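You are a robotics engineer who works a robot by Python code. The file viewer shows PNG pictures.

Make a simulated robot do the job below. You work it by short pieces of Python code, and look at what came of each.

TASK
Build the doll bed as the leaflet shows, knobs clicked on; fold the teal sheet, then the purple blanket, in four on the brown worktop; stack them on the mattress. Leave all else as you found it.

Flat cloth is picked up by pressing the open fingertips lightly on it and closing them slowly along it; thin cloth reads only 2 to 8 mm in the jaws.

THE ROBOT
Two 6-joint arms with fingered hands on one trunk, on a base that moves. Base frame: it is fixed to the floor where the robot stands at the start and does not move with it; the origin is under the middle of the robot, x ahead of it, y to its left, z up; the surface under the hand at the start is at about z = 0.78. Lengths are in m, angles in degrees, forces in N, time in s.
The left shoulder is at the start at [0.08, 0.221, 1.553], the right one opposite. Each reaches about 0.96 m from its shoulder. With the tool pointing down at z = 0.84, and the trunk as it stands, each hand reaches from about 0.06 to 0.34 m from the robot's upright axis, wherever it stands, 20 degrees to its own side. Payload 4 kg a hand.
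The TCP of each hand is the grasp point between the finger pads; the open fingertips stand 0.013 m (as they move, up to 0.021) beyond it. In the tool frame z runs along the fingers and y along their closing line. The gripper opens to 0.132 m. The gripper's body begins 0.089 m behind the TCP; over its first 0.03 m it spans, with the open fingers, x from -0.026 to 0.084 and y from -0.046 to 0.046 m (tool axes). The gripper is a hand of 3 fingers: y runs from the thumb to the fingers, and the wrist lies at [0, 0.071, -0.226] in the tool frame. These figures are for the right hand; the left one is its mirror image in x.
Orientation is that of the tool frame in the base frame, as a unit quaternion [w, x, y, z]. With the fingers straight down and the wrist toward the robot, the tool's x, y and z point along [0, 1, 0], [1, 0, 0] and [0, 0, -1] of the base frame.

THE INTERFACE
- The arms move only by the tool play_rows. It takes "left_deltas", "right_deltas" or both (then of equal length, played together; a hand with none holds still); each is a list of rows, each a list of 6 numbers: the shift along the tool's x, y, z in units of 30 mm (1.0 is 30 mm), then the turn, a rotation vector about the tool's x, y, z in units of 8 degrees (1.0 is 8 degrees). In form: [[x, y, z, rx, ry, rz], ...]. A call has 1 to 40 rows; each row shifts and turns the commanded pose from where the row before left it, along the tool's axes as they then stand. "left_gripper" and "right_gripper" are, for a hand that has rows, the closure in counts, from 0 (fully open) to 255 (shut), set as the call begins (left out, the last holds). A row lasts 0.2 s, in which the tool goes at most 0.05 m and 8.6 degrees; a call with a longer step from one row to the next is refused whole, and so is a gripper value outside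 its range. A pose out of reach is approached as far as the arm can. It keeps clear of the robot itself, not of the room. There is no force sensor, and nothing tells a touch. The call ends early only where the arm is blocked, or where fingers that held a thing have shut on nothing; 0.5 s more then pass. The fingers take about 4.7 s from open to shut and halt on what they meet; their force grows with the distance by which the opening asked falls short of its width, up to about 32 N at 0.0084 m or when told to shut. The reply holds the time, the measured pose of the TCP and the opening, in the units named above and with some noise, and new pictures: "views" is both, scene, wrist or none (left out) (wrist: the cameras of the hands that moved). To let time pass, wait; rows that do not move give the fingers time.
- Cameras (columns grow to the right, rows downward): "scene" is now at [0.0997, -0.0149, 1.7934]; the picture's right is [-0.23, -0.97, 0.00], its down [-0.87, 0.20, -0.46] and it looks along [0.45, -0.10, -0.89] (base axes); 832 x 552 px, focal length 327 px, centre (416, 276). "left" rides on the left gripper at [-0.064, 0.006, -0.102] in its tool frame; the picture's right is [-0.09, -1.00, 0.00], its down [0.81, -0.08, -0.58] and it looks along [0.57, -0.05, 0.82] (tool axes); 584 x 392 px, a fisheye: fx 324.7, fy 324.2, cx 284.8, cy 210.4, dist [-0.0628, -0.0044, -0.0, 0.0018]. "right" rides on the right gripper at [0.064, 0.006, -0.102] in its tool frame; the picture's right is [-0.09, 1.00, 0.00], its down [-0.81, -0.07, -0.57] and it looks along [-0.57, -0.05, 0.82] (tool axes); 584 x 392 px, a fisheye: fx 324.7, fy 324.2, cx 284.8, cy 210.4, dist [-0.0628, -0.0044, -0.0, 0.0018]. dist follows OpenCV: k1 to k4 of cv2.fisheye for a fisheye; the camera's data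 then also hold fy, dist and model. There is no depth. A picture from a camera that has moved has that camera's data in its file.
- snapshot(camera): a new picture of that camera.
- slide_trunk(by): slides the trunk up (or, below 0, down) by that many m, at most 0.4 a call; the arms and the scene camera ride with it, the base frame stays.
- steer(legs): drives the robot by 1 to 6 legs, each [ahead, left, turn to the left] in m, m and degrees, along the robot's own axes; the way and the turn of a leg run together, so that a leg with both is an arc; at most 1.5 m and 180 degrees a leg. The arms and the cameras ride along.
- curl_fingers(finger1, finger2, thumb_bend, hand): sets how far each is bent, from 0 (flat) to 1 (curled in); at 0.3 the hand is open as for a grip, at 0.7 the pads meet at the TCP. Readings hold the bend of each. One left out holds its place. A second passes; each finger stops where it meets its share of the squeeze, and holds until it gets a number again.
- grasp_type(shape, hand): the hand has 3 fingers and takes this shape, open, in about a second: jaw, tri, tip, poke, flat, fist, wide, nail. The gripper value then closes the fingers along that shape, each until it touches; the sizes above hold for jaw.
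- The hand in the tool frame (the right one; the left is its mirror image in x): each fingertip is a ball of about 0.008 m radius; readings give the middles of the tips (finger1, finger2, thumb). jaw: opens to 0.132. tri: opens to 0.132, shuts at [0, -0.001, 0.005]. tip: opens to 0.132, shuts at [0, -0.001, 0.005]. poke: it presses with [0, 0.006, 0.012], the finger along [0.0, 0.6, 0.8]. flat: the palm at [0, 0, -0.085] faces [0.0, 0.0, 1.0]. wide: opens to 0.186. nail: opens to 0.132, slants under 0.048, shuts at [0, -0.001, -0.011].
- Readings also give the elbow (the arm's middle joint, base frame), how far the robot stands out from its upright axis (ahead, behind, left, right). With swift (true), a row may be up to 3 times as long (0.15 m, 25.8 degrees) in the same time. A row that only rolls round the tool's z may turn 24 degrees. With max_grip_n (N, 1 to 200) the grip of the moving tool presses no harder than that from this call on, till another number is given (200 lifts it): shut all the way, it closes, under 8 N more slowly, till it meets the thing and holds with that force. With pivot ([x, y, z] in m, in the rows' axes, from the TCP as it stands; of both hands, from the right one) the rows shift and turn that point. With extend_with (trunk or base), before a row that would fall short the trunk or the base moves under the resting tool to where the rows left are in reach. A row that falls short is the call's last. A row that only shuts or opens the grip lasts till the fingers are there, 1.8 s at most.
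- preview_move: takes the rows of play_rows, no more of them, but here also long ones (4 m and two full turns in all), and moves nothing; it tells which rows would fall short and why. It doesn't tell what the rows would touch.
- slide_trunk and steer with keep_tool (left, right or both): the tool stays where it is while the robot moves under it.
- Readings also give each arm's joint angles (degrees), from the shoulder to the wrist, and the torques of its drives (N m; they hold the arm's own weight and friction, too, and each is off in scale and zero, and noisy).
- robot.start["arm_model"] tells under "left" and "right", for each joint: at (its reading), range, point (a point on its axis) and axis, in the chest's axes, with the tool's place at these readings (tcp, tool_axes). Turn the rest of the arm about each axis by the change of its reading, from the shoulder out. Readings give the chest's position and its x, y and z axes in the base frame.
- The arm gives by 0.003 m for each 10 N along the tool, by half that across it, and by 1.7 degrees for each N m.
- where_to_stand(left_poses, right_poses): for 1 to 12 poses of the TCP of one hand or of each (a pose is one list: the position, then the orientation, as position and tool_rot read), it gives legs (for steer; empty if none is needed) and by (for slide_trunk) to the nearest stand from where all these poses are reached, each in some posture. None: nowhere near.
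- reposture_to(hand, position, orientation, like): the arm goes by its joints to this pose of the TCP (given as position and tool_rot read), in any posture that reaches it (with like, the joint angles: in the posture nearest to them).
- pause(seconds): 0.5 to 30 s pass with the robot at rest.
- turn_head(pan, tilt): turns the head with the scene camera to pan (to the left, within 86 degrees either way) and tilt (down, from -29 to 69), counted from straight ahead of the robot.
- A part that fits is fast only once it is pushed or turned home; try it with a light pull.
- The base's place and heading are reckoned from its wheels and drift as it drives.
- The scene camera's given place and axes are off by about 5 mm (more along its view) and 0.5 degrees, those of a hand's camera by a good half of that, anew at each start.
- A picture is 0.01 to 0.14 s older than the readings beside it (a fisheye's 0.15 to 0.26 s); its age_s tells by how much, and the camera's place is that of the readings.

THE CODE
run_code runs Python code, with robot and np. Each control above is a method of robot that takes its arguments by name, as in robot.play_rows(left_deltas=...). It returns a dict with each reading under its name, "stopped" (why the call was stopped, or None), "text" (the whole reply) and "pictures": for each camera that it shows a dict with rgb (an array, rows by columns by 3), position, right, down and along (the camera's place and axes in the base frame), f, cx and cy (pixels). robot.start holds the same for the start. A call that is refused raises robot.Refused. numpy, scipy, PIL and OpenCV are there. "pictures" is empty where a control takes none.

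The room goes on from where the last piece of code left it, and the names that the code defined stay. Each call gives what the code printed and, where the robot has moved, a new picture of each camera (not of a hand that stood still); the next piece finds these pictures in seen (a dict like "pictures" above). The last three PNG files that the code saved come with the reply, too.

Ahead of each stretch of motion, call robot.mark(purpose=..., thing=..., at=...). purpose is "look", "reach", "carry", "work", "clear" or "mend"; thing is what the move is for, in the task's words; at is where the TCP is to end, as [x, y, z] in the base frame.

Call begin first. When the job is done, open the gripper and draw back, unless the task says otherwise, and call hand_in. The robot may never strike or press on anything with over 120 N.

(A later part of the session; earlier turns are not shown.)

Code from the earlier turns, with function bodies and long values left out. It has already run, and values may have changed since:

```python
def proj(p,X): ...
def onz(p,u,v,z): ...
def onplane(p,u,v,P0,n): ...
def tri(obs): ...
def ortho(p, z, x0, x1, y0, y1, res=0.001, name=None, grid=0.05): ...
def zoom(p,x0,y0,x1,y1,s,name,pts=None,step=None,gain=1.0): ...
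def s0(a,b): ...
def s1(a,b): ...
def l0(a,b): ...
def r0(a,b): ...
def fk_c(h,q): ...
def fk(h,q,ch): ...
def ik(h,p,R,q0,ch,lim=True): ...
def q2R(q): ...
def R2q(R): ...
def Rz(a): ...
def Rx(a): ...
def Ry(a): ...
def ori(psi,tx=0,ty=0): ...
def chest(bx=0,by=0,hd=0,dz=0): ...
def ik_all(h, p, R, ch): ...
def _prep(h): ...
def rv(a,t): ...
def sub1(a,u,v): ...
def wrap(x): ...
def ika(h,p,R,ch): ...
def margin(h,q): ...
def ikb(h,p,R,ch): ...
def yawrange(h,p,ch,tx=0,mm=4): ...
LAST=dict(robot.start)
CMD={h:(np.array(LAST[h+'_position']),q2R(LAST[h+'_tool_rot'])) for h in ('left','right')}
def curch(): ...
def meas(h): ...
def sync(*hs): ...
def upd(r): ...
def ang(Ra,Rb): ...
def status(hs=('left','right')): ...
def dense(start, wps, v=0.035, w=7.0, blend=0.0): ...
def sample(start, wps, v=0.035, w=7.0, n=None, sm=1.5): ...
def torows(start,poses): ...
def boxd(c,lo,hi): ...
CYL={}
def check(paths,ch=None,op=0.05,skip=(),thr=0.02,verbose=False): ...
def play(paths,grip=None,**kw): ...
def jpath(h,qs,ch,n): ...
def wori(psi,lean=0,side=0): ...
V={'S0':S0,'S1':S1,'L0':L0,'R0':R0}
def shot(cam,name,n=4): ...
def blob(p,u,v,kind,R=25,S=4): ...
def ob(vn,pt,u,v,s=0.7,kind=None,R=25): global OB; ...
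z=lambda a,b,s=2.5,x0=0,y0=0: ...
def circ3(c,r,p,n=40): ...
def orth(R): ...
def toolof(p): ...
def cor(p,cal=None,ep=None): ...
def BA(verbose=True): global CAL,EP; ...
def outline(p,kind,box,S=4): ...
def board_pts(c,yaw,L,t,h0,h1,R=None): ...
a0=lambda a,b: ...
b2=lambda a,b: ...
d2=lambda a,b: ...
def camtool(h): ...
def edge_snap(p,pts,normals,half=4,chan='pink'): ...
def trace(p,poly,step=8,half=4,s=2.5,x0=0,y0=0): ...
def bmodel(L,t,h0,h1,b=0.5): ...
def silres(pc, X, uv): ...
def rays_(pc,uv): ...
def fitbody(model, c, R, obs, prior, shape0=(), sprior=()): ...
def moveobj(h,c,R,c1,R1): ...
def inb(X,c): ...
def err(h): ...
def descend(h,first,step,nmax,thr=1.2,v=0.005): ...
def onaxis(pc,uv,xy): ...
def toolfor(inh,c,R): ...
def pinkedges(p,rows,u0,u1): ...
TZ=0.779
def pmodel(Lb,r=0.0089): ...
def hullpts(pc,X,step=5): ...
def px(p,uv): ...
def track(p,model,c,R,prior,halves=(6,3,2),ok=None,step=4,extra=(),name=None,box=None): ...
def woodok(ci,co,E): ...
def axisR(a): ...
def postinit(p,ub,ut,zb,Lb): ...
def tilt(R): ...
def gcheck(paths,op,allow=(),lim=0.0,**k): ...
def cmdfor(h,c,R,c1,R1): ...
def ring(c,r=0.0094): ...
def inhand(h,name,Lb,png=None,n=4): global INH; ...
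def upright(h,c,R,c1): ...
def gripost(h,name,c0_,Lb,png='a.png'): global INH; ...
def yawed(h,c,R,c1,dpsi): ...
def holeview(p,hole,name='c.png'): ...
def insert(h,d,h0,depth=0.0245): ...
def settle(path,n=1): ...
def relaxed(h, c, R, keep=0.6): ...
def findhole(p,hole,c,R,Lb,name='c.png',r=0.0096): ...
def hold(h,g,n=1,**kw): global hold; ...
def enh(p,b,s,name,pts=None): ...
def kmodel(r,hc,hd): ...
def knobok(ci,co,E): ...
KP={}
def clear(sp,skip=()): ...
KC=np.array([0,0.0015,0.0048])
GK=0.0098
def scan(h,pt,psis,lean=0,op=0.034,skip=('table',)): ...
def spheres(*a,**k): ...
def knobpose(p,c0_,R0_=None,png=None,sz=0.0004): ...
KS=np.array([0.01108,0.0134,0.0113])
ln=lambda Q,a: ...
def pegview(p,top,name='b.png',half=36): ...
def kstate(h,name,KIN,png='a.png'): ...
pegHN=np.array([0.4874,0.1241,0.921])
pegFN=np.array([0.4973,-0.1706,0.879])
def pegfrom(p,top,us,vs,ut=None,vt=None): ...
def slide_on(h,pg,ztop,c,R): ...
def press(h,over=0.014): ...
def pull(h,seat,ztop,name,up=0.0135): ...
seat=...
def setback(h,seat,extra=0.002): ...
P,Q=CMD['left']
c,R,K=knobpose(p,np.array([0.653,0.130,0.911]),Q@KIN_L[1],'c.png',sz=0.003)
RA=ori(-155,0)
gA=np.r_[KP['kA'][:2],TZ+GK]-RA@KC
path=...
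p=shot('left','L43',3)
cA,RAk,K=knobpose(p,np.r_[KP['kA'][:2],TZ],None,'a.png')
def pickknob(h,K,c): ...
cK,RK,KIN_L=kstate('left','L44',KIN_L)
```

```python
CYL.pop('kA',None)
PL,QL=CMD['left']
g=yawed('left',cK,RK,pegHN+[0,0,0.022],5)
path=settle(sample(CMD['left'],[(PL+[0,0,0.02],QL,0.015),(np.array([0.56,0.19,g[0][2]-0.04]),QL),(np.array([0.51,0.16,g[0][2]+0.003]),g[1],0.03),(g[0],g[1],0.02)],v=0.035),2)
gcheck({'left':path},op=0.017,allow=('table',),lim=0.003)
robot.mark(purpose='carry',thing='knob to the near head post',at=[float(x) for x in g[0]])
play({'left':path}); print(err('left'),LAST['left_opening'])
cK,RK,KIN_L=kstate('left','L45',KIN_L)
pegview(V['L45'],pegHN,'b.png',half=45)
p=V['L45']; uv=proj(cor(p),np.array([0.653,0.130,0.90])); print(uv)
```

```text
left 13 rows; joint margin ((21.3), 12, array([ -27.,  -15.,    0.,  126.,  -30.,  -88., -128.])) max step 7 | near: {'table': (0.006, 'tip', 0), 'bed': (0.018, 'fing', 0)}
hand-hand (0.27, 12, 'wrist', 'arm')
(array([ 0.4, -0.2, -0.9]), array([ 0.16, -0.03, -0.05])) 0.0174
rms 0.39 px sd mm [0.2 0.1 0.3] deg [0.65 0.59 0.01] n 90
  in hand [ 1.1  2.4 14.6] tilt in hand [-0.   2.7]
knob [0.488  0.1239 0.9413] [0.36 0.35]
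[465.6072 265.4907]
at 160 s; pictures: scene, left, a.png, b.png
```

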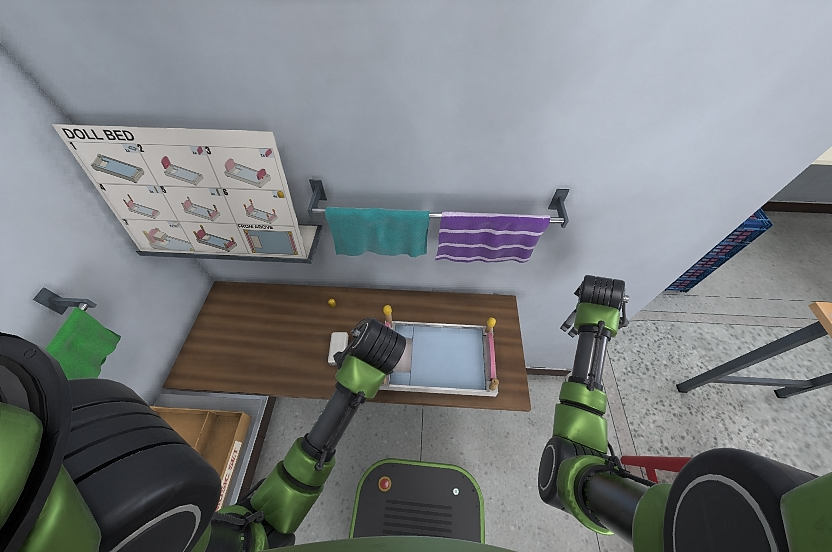

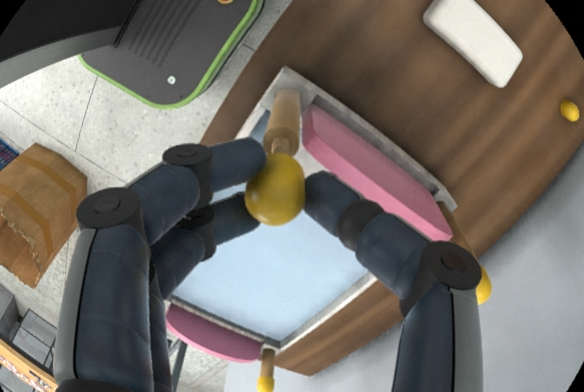

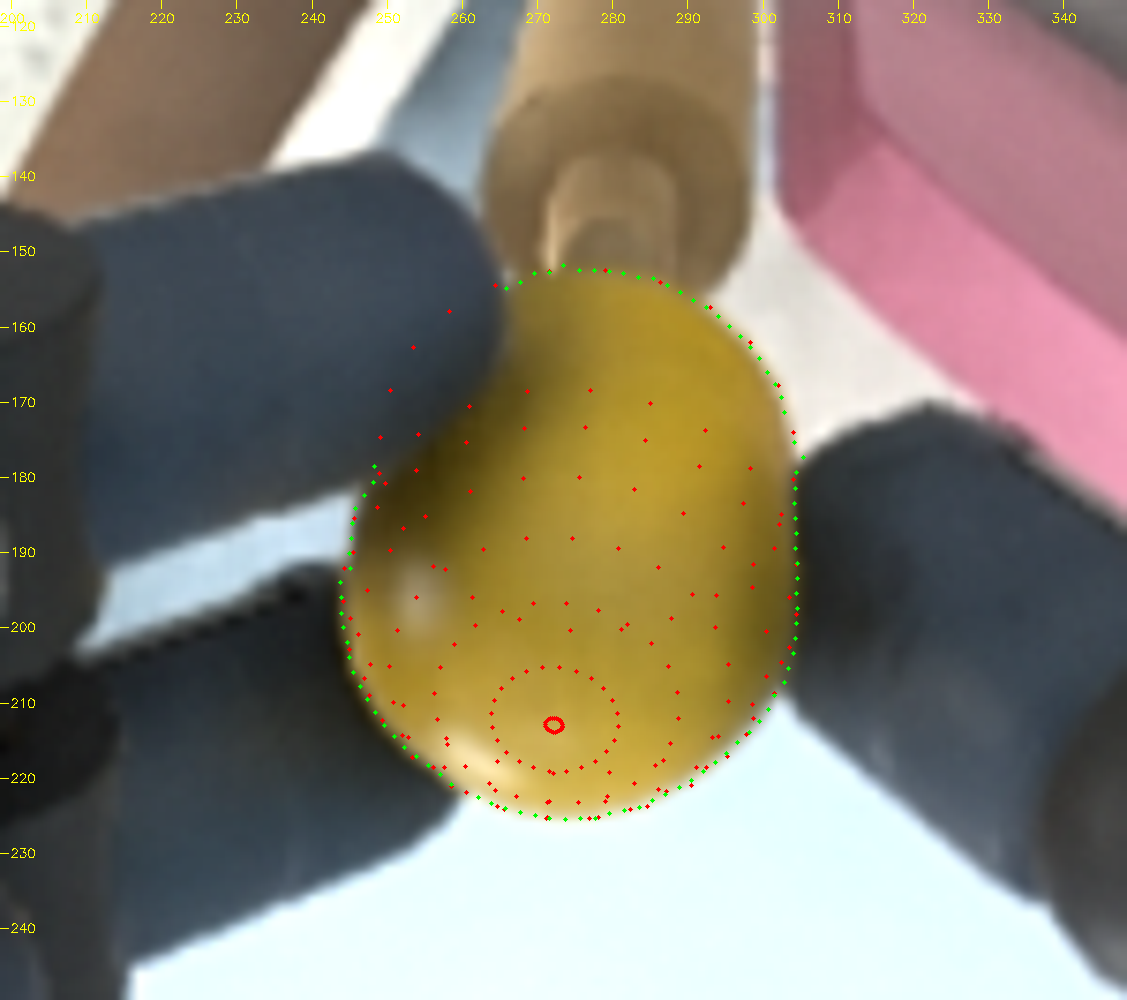

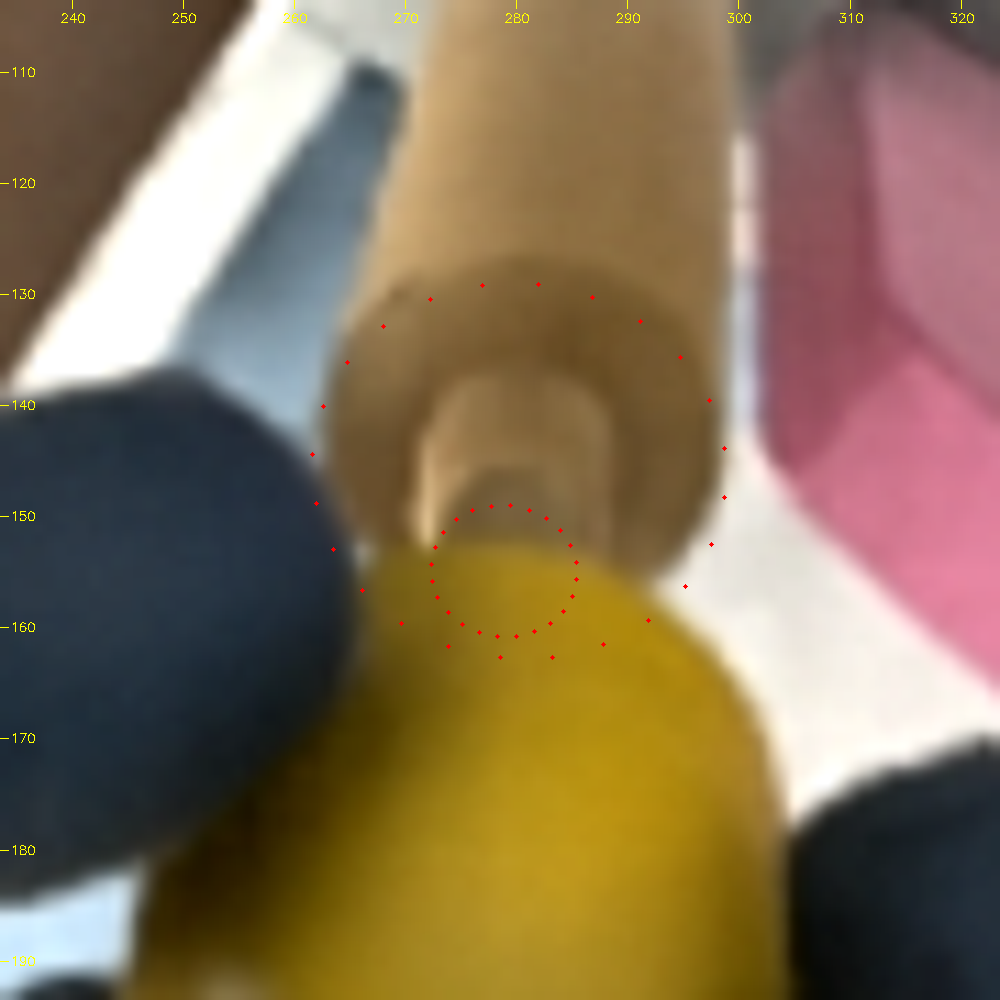

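```python
for nm,f in (('L40','a.png'),('L41','b.png')):
    p=V[nm]; pc=cor(p); uv=proj(pc,pegHN-[0,0,0.005]); print(uv)
    x0=max(0,int(uv[0]-25)); y0=max(0,int(uv[1]-25))
    enh(p,(x0,y0,x0+60,y0+50),16,f,proj(pc,np.vstack([ring(pegHN,0.0032),ring(pegHN-[0,0,0.01],0.009)])))
p=V['L45']; pc=cor(p); uv=proj(pc,np.array([0.6635,-0.1648,0.86])); print(uv)
enh(p,(int(uv[0]-30),342,int(uv[0]+30),392),16,'c.png',proj(pc,np.array([[0.6635,-0.1648,z_] for z_ in (0.825,0.869,0.893)])))
```

```text
[26.5936 27.5742]
[ 9.6688 37.3052]
[266.296  371.3983]
at 160 s; pictures: a.png, b.png, c.png
```

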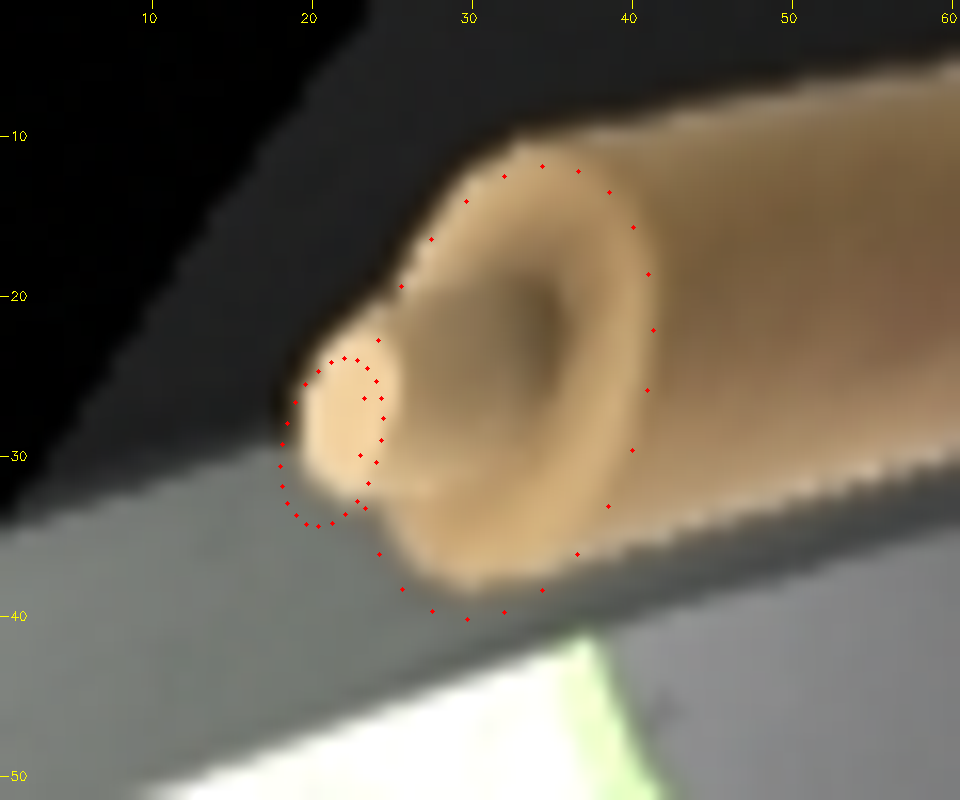

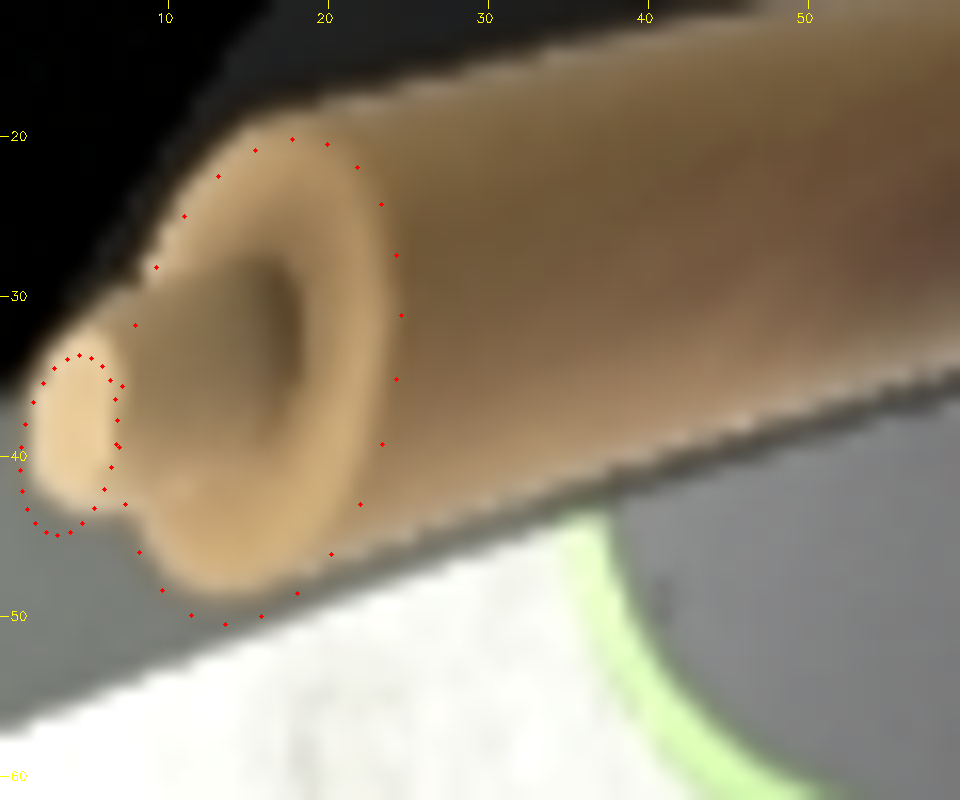

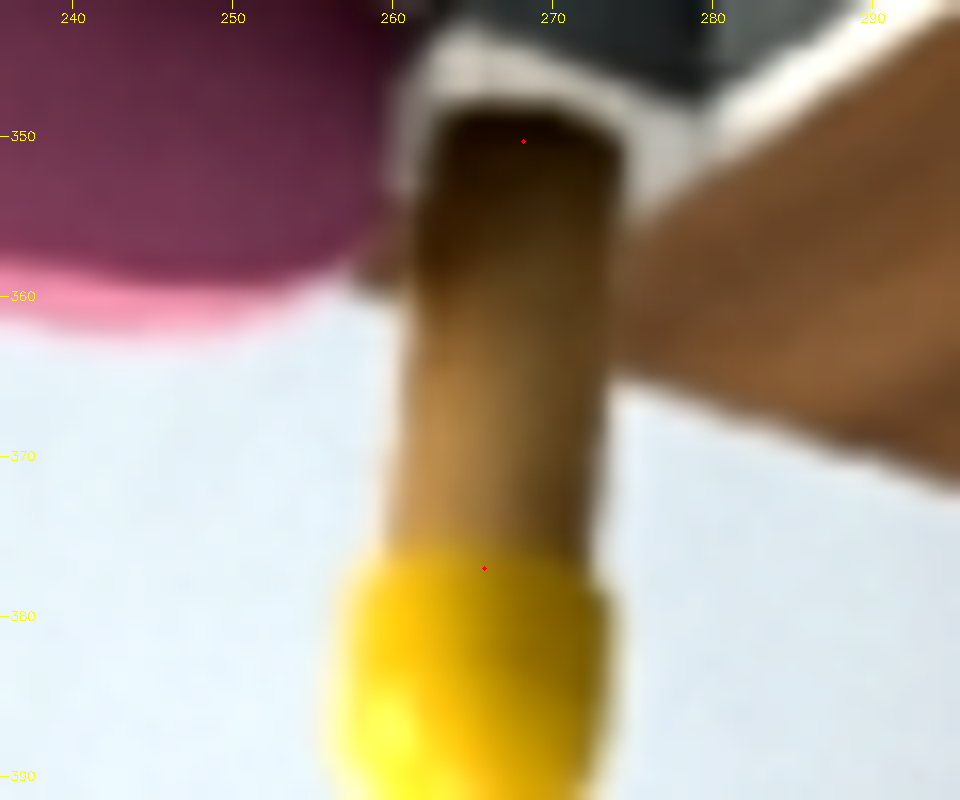

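```python
pg=pegfrom(V['L45'],pegHN-[0,0,0.0006],280.9,126.5,279.6,145.3)
robot.mark(purpose='work',thing='press the knob onto the near head post',at=[float(pg[0]),float(pg[1]),0.925])
ok=slide_on('left',pg,0.9204,cK,RK); print(ok)
if ok:
    seat=press('left',0.0155)
    e=err('left')[0][2]
    if e>6:
        robot.mark(purpose='work',thing='light pull on the knob to check its click',at=[float(x) for x in seat[0]+[0,0,0.0135]])
        pull('left',seat,0.9204,'L46',0.011)
```

```text
peg [array([0.4855, 0.1254]), array([0.4865, 0.1252])] nominal [0.4874 0.1241]
slide (array([ 0.2, -0.6,  0.3]), array([-0.18, -0.11, -0.04])) 0.0174
False
at 162 s; pictures: scene, left
```

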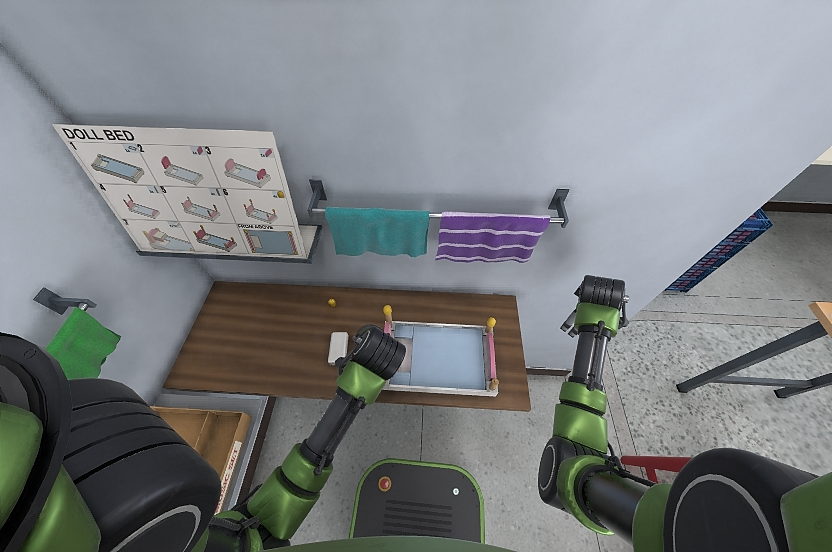

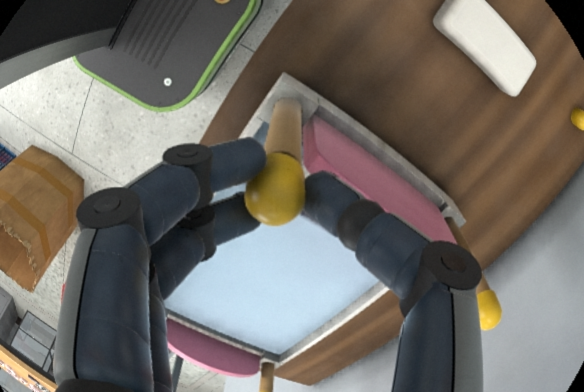

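```python
c2,R2,K2=kstate('left','L46',KIN_L)
p=V['L46']; pc=cor(p); uv=proj(pc,np.array([0.653,0.130,0.91])); print(uv)
enh(p,(int(uv[0]-35),int(uv[1]-35),int(uv[0]+35),int(uv[1]+45)),12,'c.png',proj(pc,np.vstack([ring([0.653,0.130,0.911],0.009),[[0.653,0.130,0.935]]])))
```

```text
rms 0.47 px sd mm [0.2 0.1 0.3] deg [0.68 0.55 0.01] n 86
  in hand [ 1.   2.4 14.4] tilt in hand [-0.2  2.8]
knob [0.4858 0.1249 0.9179] [-0.31  0.44]
[479.7959 298.7532]
at 162 s; pictures: a.png, c.png
```

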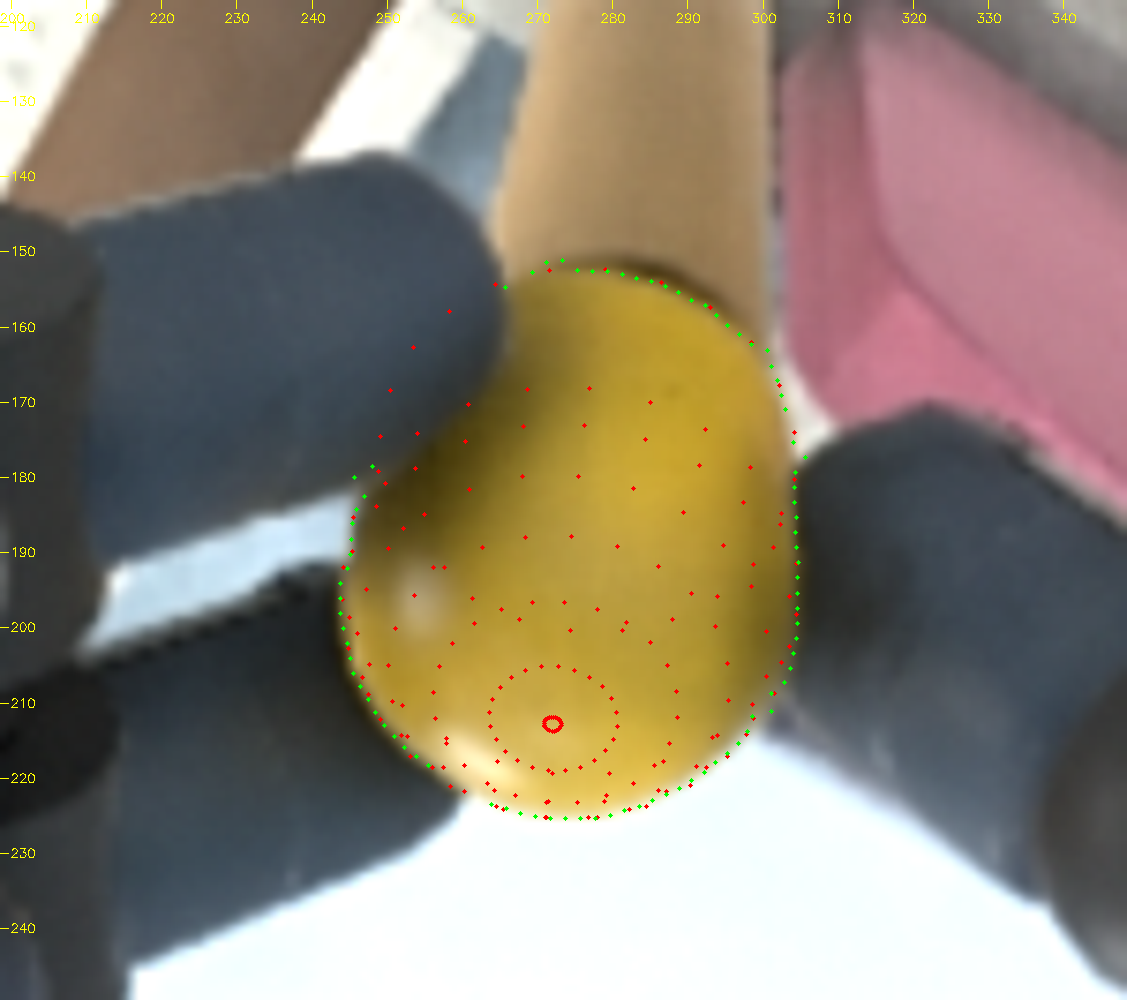

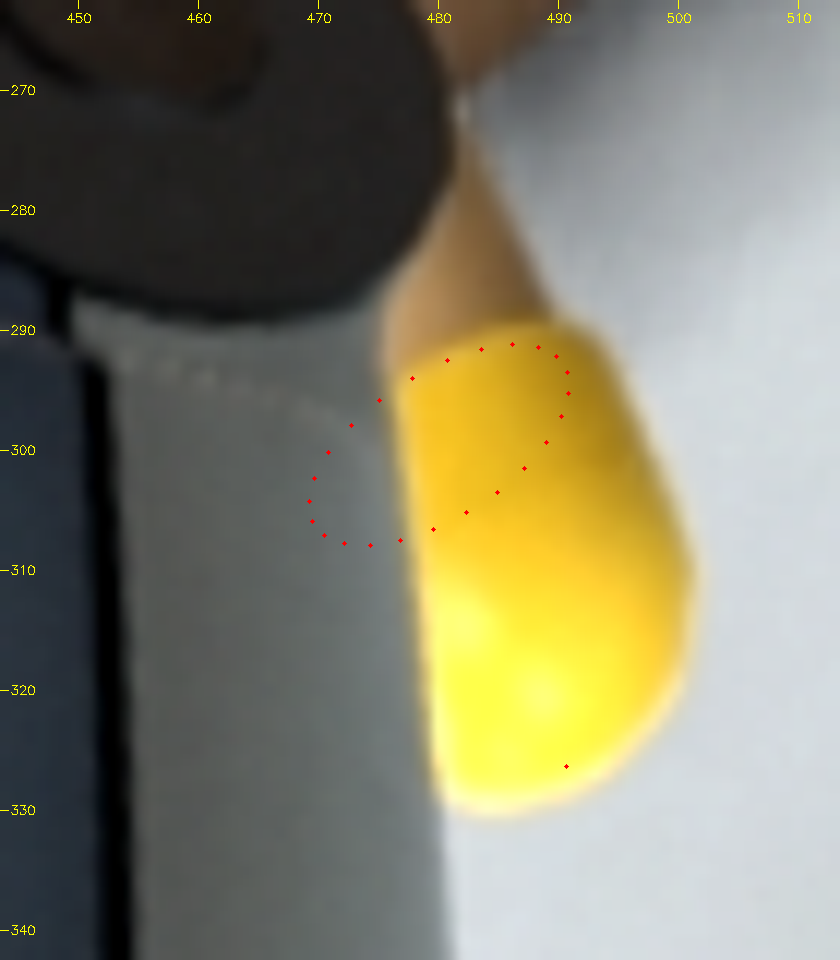

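```python
P,Q=CMD['left']; print(P)
play({'left':[(P-[0,0,0.003],Q),(P-[0,0,0.0055],Q)]}); e=err('left'); print(e)
if e[0][2]<1.3:
    P1=P-[0,0,0.0015]
    play({'left':[(P1-[0,0,0.0055],Q),(P1-[0,0,0.0065],Q),(P1-[0,0,0.009],Q)]+sample((P1-[0,0,0.009],Q),[(P1-Q[:,1]*0.001-[0,0,0.006+0.015],Q,0.003)],sm=0.5)},grip={'left':255}); print('press',err('left'),LAST['left_opening'],LAST['left_joint torques'])
    seat=(P1-[0,0,0.006],Q)
    if err('left')[0][2]>6:
        robot.mark(purpose='work',thing='light pull on the knob to check its click',at=[float(x) for x in seat[0]+[0,0,0.011]])
        pull('left',seat,0.9204,'L47',0.011)
```

```text
[0.4877 0.128  0.9318]
(array([ 0.3, -0.7, -0.4]), array([-0.17, -0.12, -0.07]))
press (array([ 2.2, -1.2,  8. ]), array([-0.36, -0.37, -0.08])) 0.0181 [-0.55, -2.22, -0.17, -1.36, 0.55, -0.08, 0.01]
pull (array([ 0.3, -0.9, -0.5]), array([-0.18, -0.13, -0.05])) 0.0151
at 166 s; pictures: scene, a.png
```

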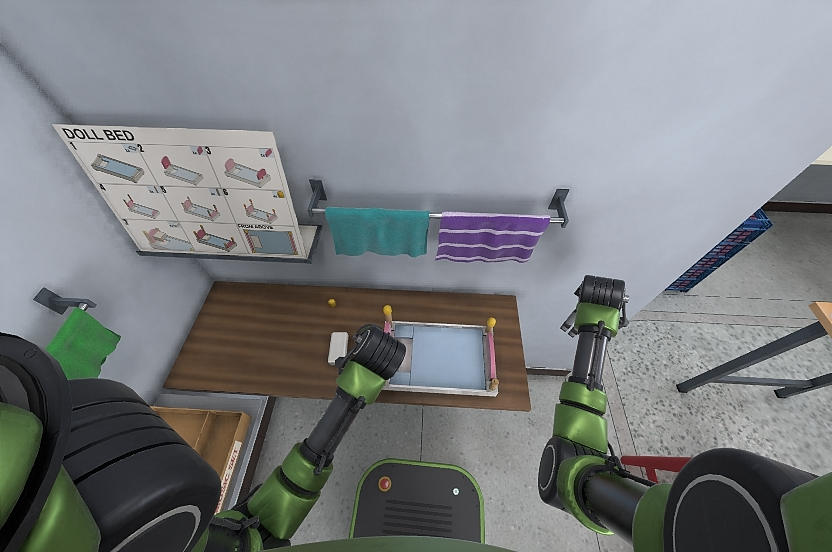

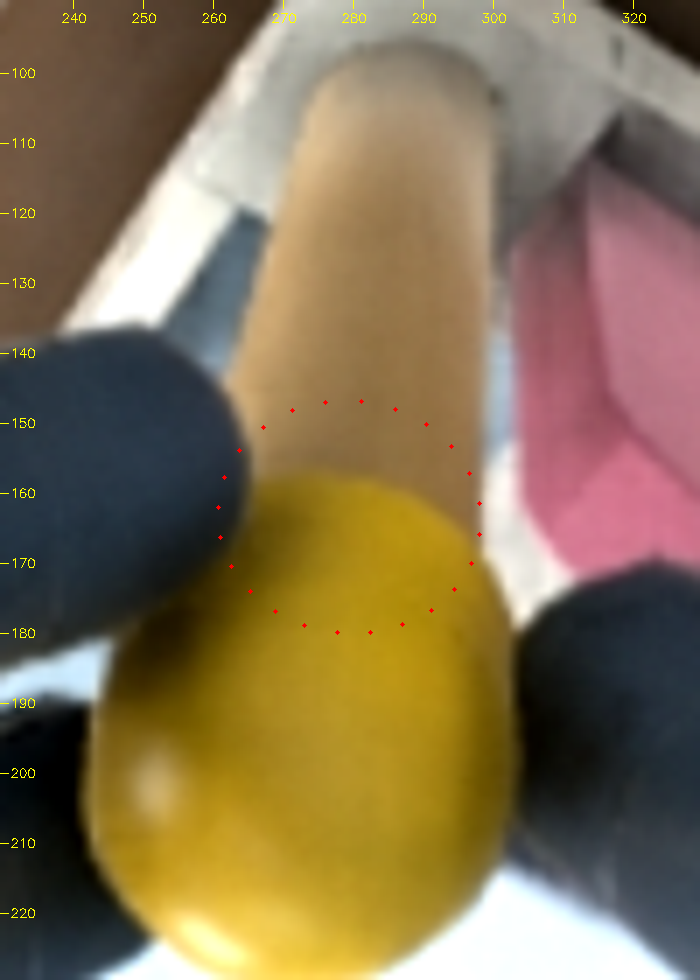

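```python
setback('left',seat,0.0025)
CYL['post1']=(0.4865,0.1248,0.935,0.011)
for ln in (0,6,10,14):
    scan('left',np.r_[KP['kC'][:2],TZ+GK],[-125,-135,-145,-155],lean=ln,op=0.036)
for ln in (0,6,10):
    scan('left',pegFN+[0,0,0.0098],[-140,-150,-160,-170],lean=ln,op=0.016)
    scan('left',pegFN+[0,0,0.035],[-140,-150,-160,-170],lean=ln,op=0.016)
```

```text
back (array([ 0.4, -0.3, -0.4]), array([-0.16, -0.1 , -0.06]))
left -125 0 m 50 elbow 52 {'shelf': (-0.004, 'wrist'), 'teal': (-0.012, 'wrist'), 'kC': (0.009, 'tip')}
left -135 0 m 45 elbow 55 {'shelf': (-0.009, 'wrist'), 'teal': (-0.005, 'wrist'), 'kC': (0.009, 'tip')}
left -145 0 m 31 elbow 57 {'shelf': (-0.014, 'wrist'), 'teal': (0.002, 'wrist'), 'kC': (0.009, 'tip')}
left -155 0 m 15 elbow 58 {'wall': (0.011, 'knuckle'), 'shelf': (-0.017, 'wrist'), 'teal': (0.007, 'wrist'), 'kC': (0.009, 'tip')}
left -125 6 m 52 elbow 54 {'teal': (0.004, 'wrist'), 'kC': (0.009, 'tip')}
left -135 6 m 52 elbow 58 {'shelf': (0.009, 'wrist'), 'kC': (0.009, 'tip')}
left -145 6 m 38 elbow 60 {'shelf': (0.003, 'wrist'), 'kC': (0.009, 'tip')}
left -155 6 m 20 elbow 62 {'shelf': (0.001, 'wrist'), 'kC': (0.009, 'tip')}
left -125 10 m 53 elbow 55 {'kC': (0.008, 'tip')}
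left -135 10 m 57 elbow 59 {'kC': (0.008, 'tip')}
left -145 10 m 43 elbow 62 {'kC': (0.008, 'tip')}
left -155 10 m 24 elbow 64 {'kC': (0.008, 'tip')}
left -125 14 m 54 elbow 56 {'kC': (0.008, 'tip')}
left -135 14 m 58 elbow 60 {'kC': (0.008, 'tip')}
left -145 14 m 49 elbow 63 {'kC': (0.008, 'tip')}
left -155 14 m 30 elbow 65 {'kC': (0.008, 'tip')}
left -140 0 m 15 elbow 76 {'post2': (0.005, 'tip')}
left -150 0 m 21 elbow 78 {'post2': (0.005, 'tip')}
left -160 0 m 27 elbow 81 {'post2': (0.005, 'tip')}
left -170 0 m 32 elbow 84 {'post2': (0.005, 'tip')}
left -140 0 m 12 elbow 80 {}
left -150 0 m 17 elbow 83 {}
left -160 0 m 23 elbow 85 {}
left -170 0 m 29 elbow 88 {}
left -140 6 m 14 elbow 73 {'post2': (0.005, 'tip')}
left -150 6 m 20 elbow 77 {'post2': (0.005, 'tip')}
left -160 6 m 27 elbow 81 {'post2': (0.005, 'tip')}
left -170 6 m 33 elbow 84 {'post2': (0.005, 'tip')}
left -140 6 m 11 elbow 77 {}
left -150 6 m 17 elbow 81 {}
left -160 6 m 24 elbow 85 {}
left -170 6 m 30 elbow 88 {}
left -140 10 m 13 elbow 71 {'post2': (0.004, 'tip')}
left -150 10 m 20 elbow 75 {'post2': (0.004, 'tip')}
left -160 10 m 26 elbow 80 {'post2': (0.004, 'tip')}
left -170 10 m 34 elbow 84 {'post2': (0.004, 'tip')}
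left -140 10 m 10 elbow 75 {}
left -150 10 m 17 elbow 80 {}
left -160 10 m 24 elbow 84 {}
left -170 10 m 31 elbow 88 {}
at 167 s; pictures: scene, left
```

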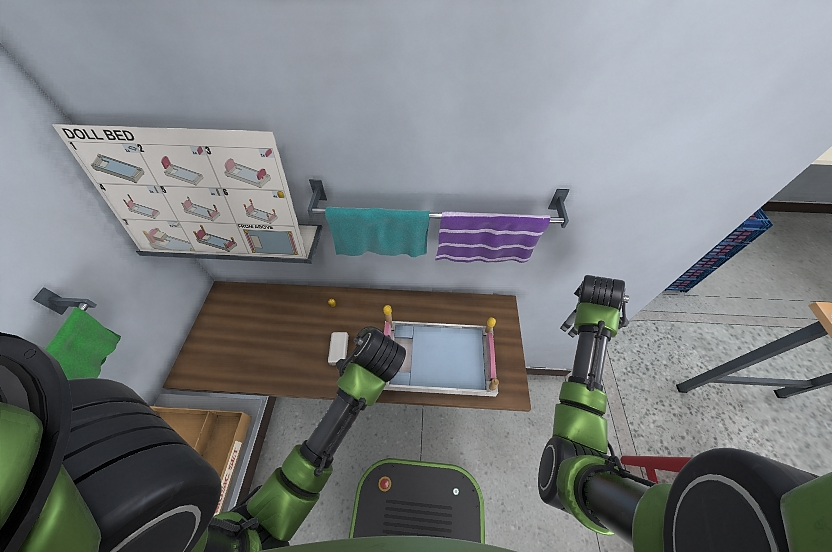

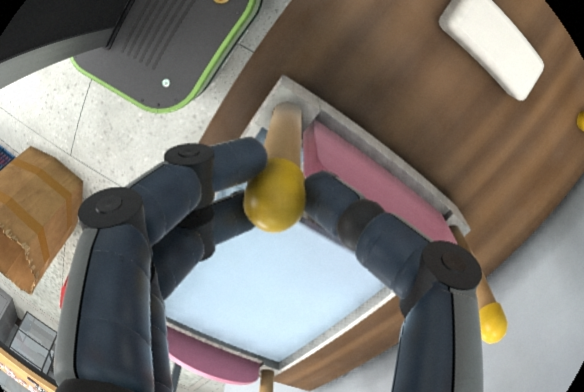

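```python
print(KS)
pt=np.r_[KP['kC'][:2],TZ+GK+0.0005]
res=[]
for psi in (-110,-120,-130,-140):
  for ln in (0,3,5):
    for ty in (-12,-8,-4,0,4,8,12):
        R=ori(psi,ln,ty); m=[]
        for dz in (0,0.03):
            p_=pt-R@KC+[0,0,dz]; q=ikb('left',p_,R,curch())
            if q is None: m.append(-1); continue
            b=clear(spheres('left',p_,R,q,curch(),0.036),('table',)); m.append(min(b[k][0] for k in ('shelf','teal','wall')))
        res.append((round(min(m),3),round(m[0],3),psi,ln,ty,round(margin('left',q))))
for r_ in sorted(res,reverse=True)[:25]: print(r_)
```

```text
[0.0111 0.0134 0.0113]
(np.float64(-0.0), np.float64(0.01), -110, 5, 8, 54)
(np.float64(-0.001), np.float64(0.014), -110, 5, 12, 58)
(np.float64(-0.003), np.float64(0.007), -140, 5, -4, 41)
(np.float64(-0.004), np.float64(0.007), -120, 5, 4, 58)
(np.float64(-0.005), np.float64(0.006), -130, 5, 0, 52)
(np.float64(-0.006), np.float64(0.01), -140, 5, 12, 33)
(np.float64(-0.007), np.float64(0.009), -120, 5, 12, 64)
(np.float64(-0.008), np.float64(0.006), -110, 3, 8, 54)
(np.float64(-0.009), np.float64(0.008), -130, 5, 12, 50)
(np.float64(-0.009), np.float64(0.007), -120, 5, 8, 61)
(np.float64(-0.009), np.float64(0.0), -140, 3, -4, 39)
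(np.float64(-0.01), np.float64(0.006), -110, 3, 12, 57)
(np.float64(-0.011), np.float64(0.002), -120, 3, 4, 58)
(np.float64(-0.011), np.float64(0.0), -130, 3, 0, 50)
(np.float64(-0.012), np.float64(0.0), -140, 5, -8, 42)
(np.float64(-0.013), np.float64(0.004), -140, 3, 12, 31)
(np.float64(-0.013), np.float64(0.003), -130, 5, 4, 51)
(np.float64(-0.014), np.float64(0.003), -130, 5, 8, 50)
(np.float64(-0.014), np.float64(0.002), -140, 5, 0, 39)
(np.float64(-0.014), np.float64(-0.002), -110, 5, 4, 52)
(np.float64(-0.015), np.float64(0.002), -120, 3, 12, 62)
(np.float64(-0.015), np.float64(-0.003), -130, 5, -4, 53)
(np.float64(-0.016), np.float64(0.002), -130, 3, 12, 47)
(np.float64(-0.016), np.float64(0.002), -140, 5, 8, 35)
(np.float64(-0.016), np.float64(-0.004), -120, 5, 0, 55)
at 167 s; pictures: none, as the robot has not moved
```

```python
RC=ori(-115,6,8); gC=np.r_[KP['kC'][:2],TZ+0.0113]-RC@KC
ax=RC[:,0].copy(); ax[2]=0; ax/=np.linalg.norm(ax)
P,Q=CMD['left']
pre=gC-ax*0.035+[0,0,0.02]
path=[(P,Q)]*2+settle(sample(CMD['left'],[(P+[0,0,0.03],Q,0.02),(np.array([0.54,0.22,P[2]+0.02]),ori(-138,3,3),0.04),(np.array([0.63,0.345,0.865]),RC,0.04),(pre,RC,0.03)],v=0.04),2)
fin=sample(path[-1],[(gC-ax*0.01+[0,0,0.006],RC),(gC,RC)],v=0.012)
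gcheck({'left':path+fin},op=0.036,allow=('post1','table','kC'),lim=0.003)
for psi in (-140,-150,-160,-170):
    R_=ori(psi,6,8); q=ikb('left',pegFN+[0,0,0.04],R_,curch()); print(psi,None if q is None else round(margin('left',q)))
robot.mark(purpose='reach',thing='last knob',at=[float(x) for x in gC])
play({'left':path},grip={'left':180}); print(err('left'),LAST['left_opening'])
p=shot('left','L48',3)
cC,RCk,K=knobpose(p,np.r_[KP['kC'][:2],TZ],Rz(-115+90),'a.png'); print(cC,tilt(RCk))
```

```text
left 22 rows; joint margin ((22.3), 4, array([ -22.,  -16.,    0.,  125.,  -31.,  -84., -128.])) max step 8 | near: {'table': (-0.001, 'tip', 21), 'shelf': (0.006, 'wrist', 18), 'teal': (0.017, 'wrist', 21), 'post1': (0.002, 'tip', 4), 'kC': (0.006, 'tip', 19)}
hand-hand (0.262, 0, 'wrist', 'arm')
-140 15
-150 22
-160 29
-170 36
(array([ 0.5, -0. , -0.2]), array([-0.03, -0.13, -0.17])) 0.0399
rms 0.36 px sd mm [0.3 0.1 0.3] deg [0.76 0.57 0.01] n 83
  in hand [30.5  5.7 40.6] tilt in hand [ 7.9 -6.1]
[0.7354 0.3351 0.7788] [-0.09  0.1 ]
at 173 s; pictures: scene, left, a.png
```

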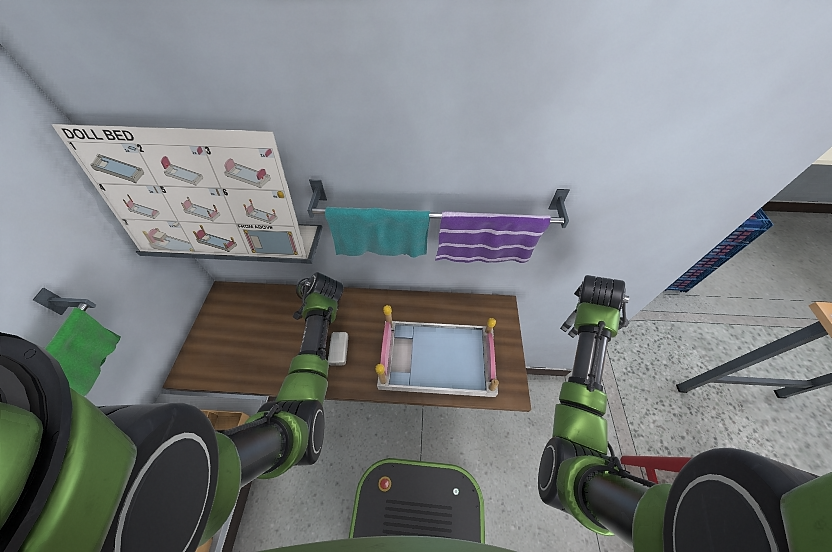

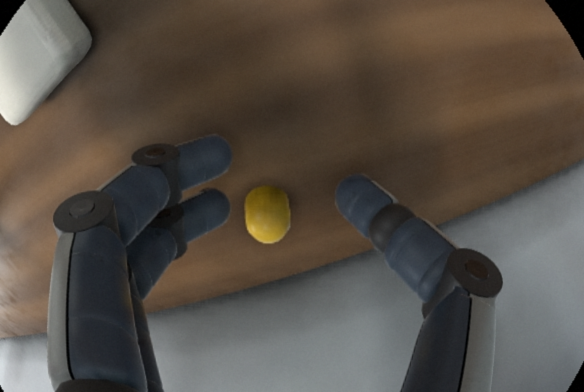

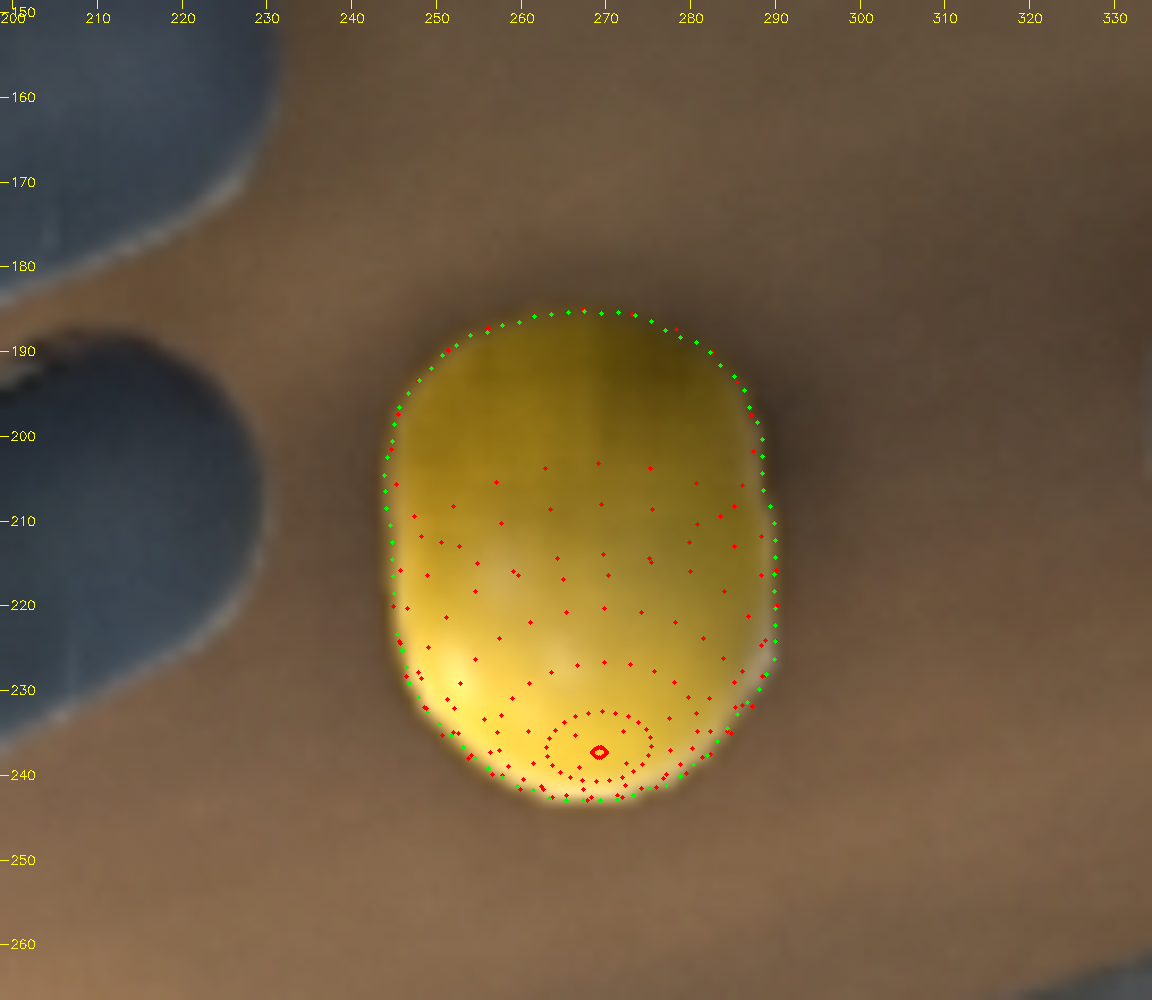

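```python
e=err('left')[0]/1000
gC=np.r_[cC[:2],TZ+0.0118]-RC@np.array([0.0005,0.002,0.0048])-np.r_[e[:2],0]*0.7
fin=sample(CMD['left'],[(gC-ax*0.01+[0,0,0.006],RC),(gC,RC)],v=0.012,sm=1)
play({'left':fin},grip={'left':190}); print(err('left'))
hold('left',226,3); print(err('left'),LAST['left_opening'])
p=shot('left','L49',3)
cK,RK,KIN_L=knobpose(p,cC,RCk,'a.png'); print(cK,tilt(RK))
```

```text
(array([ 1.1, -0. ,  1.4]), array([-0.02, -0.07, -0.23]))
(array([ 1.5, -0.2,  0.7]), array([-0.06, -0.15, -0.15])) 0.0172
rms 0.44 px sd mm [0.2 0.1 0.3] deg [0.6  0.55 0.01] n 93
  in hand [-2.7  4.  17.8] tilt in hand [8.1 0.7]
[0.7352 0.335  0.778 ] [-2.84 -6.03]
at 177 s; pictures: scene, left, a.png
```

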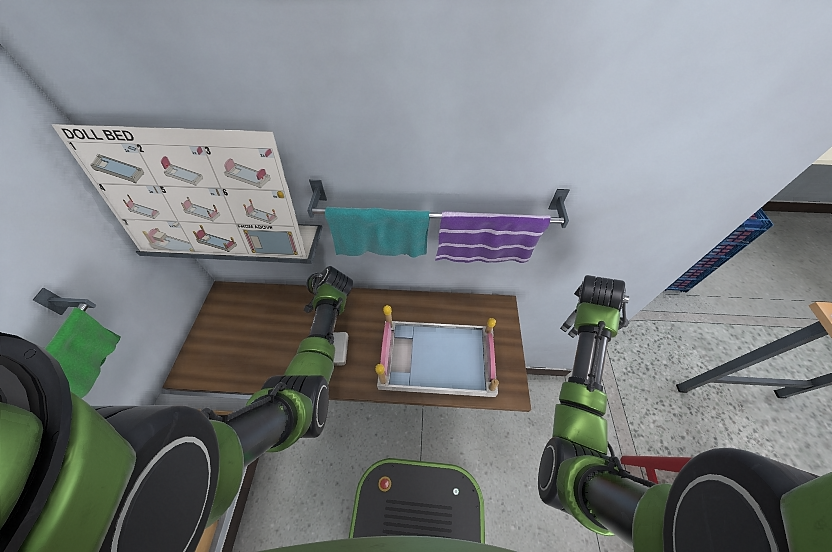

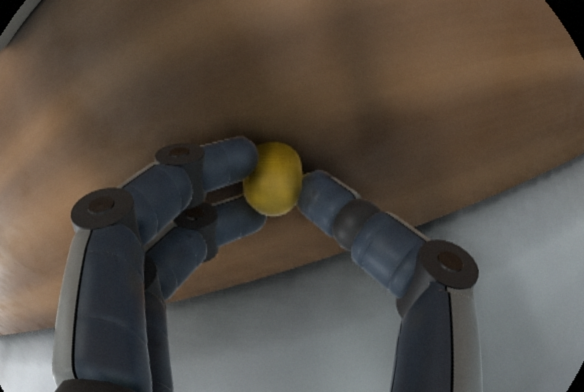

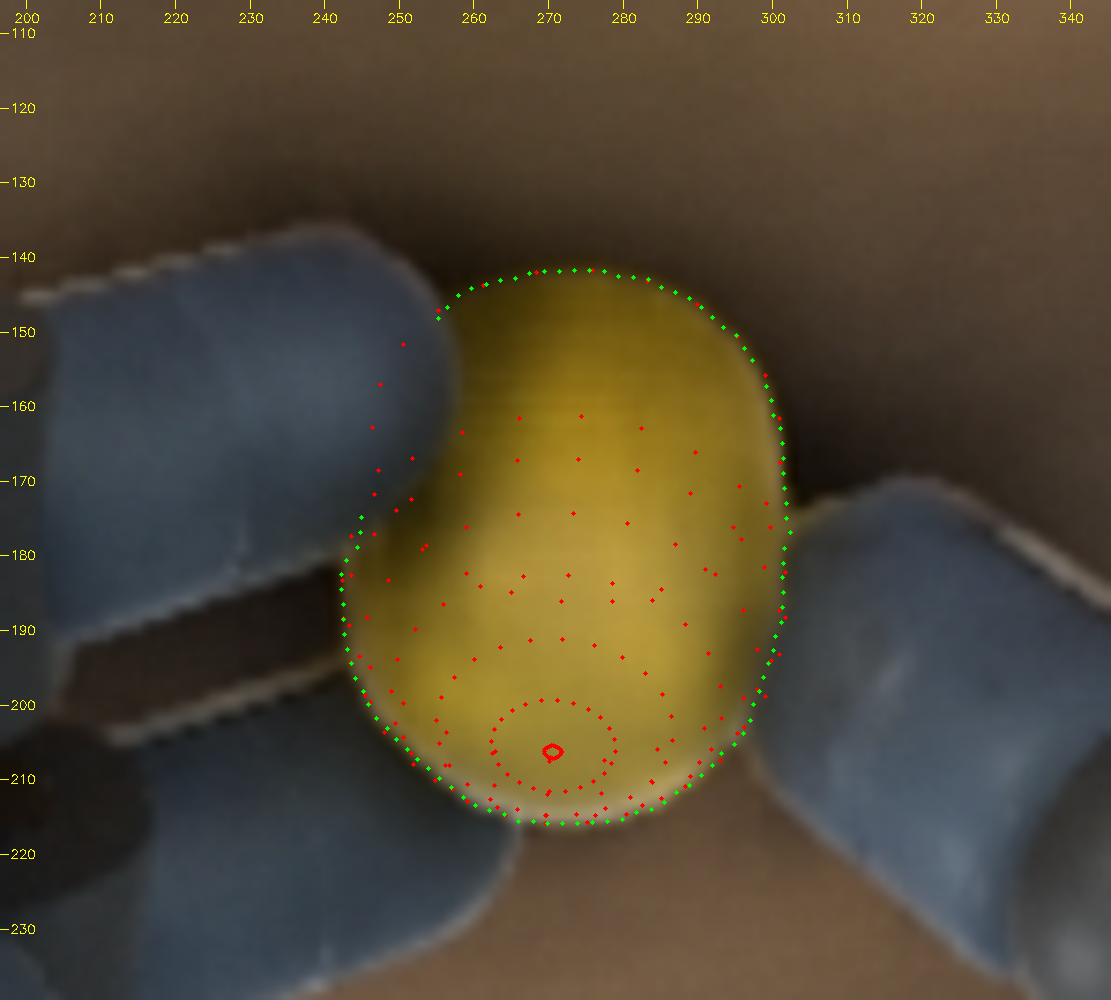

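```python
CYL.pop('kC',None)
PL,QL=CMD['left']
pegFN2=pegFN+[-0.0008,0.002,0]
g=yawed('left',cK,RK,pegFN2+[0,0,0.022],-42)
gm=yawed('left',cK,RK,np.array([0.575,0.17,0.945]),-25)
gn=yawed('left',cK,RK,np.array([0.53,0.0,0.945]),-36)
path=settle(sample(CMD['left'],[(PL+[0,0,0.004]-ax*0.002,QL,0.008),(PL-ax*0.04+[0,0,0.02],QL,0.025),(np.array([0.625,0.30,0.875]),QL),gm,gn,(g[0]+[0.003,0.02,0.012],g[1]),(g[0],g[1],0.02)],v=0.042),2)
gcheck({'left':path},op=0.017,allow=('table',),lim=0.003)
robot.mark(purpose='carry',thing='knob to the near foot post',at=[float(x) for x in g[0]])
play({'left':path}); print(err('left'),LAST['left_opening'])
cK,RK,KIN_L=kstate('left','L50',KIN_L)
pegview(V['L50'],pegFN2,'b.png',half=45)
p=V['L50']; pc=cor(p); F3=np.array([0.6627,-0.163,0.869]); uv=proj(pc,F3); print(uv)
if 35<uv[1]<350 and 35<uv[0]<549: enh(p,(int(uv[0]-35),int(uv[1]-40),int(uv[0]+35),int(uv[1]+40)),12,'c.png',proj(pc,np.vstack([ring(F3,0.011),ring(F3-[0,0,0.044],0.009),[F3+[0,0,0.024]]])))
```

```text
left 22 rows; joint margin ((25.2), 15, array([ -50.,    1.,    0.,  107.,  -36.,  -90., -107.])) max step 9 | near: {'table': (0.003, 'tip', 0), 'shelf': (0.006, 'wrist', 1), 'teal': (0.018, 'wrist', 0)}
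hand-hand (0.027, 21, 'wrist', 'arm')
(array([ 0.3, -0.1, -2. ]), array([ 0.12, -0.13, -0.02])) 0.0158
rms 0.50 px sd mm [0.2 0.2 0.3] deg [0.85 0.58 0.01] n 75
  in hand [-2.5  3.4 19.3] tilt in hand [ 7.9 -1.2]
knob [ 0.4964 -0.1678  0.8969] [1.61 0.62]
[481.6043 235.859 ]
at 182 s; pictures: scene, left, a.png, b.png, c.png
```

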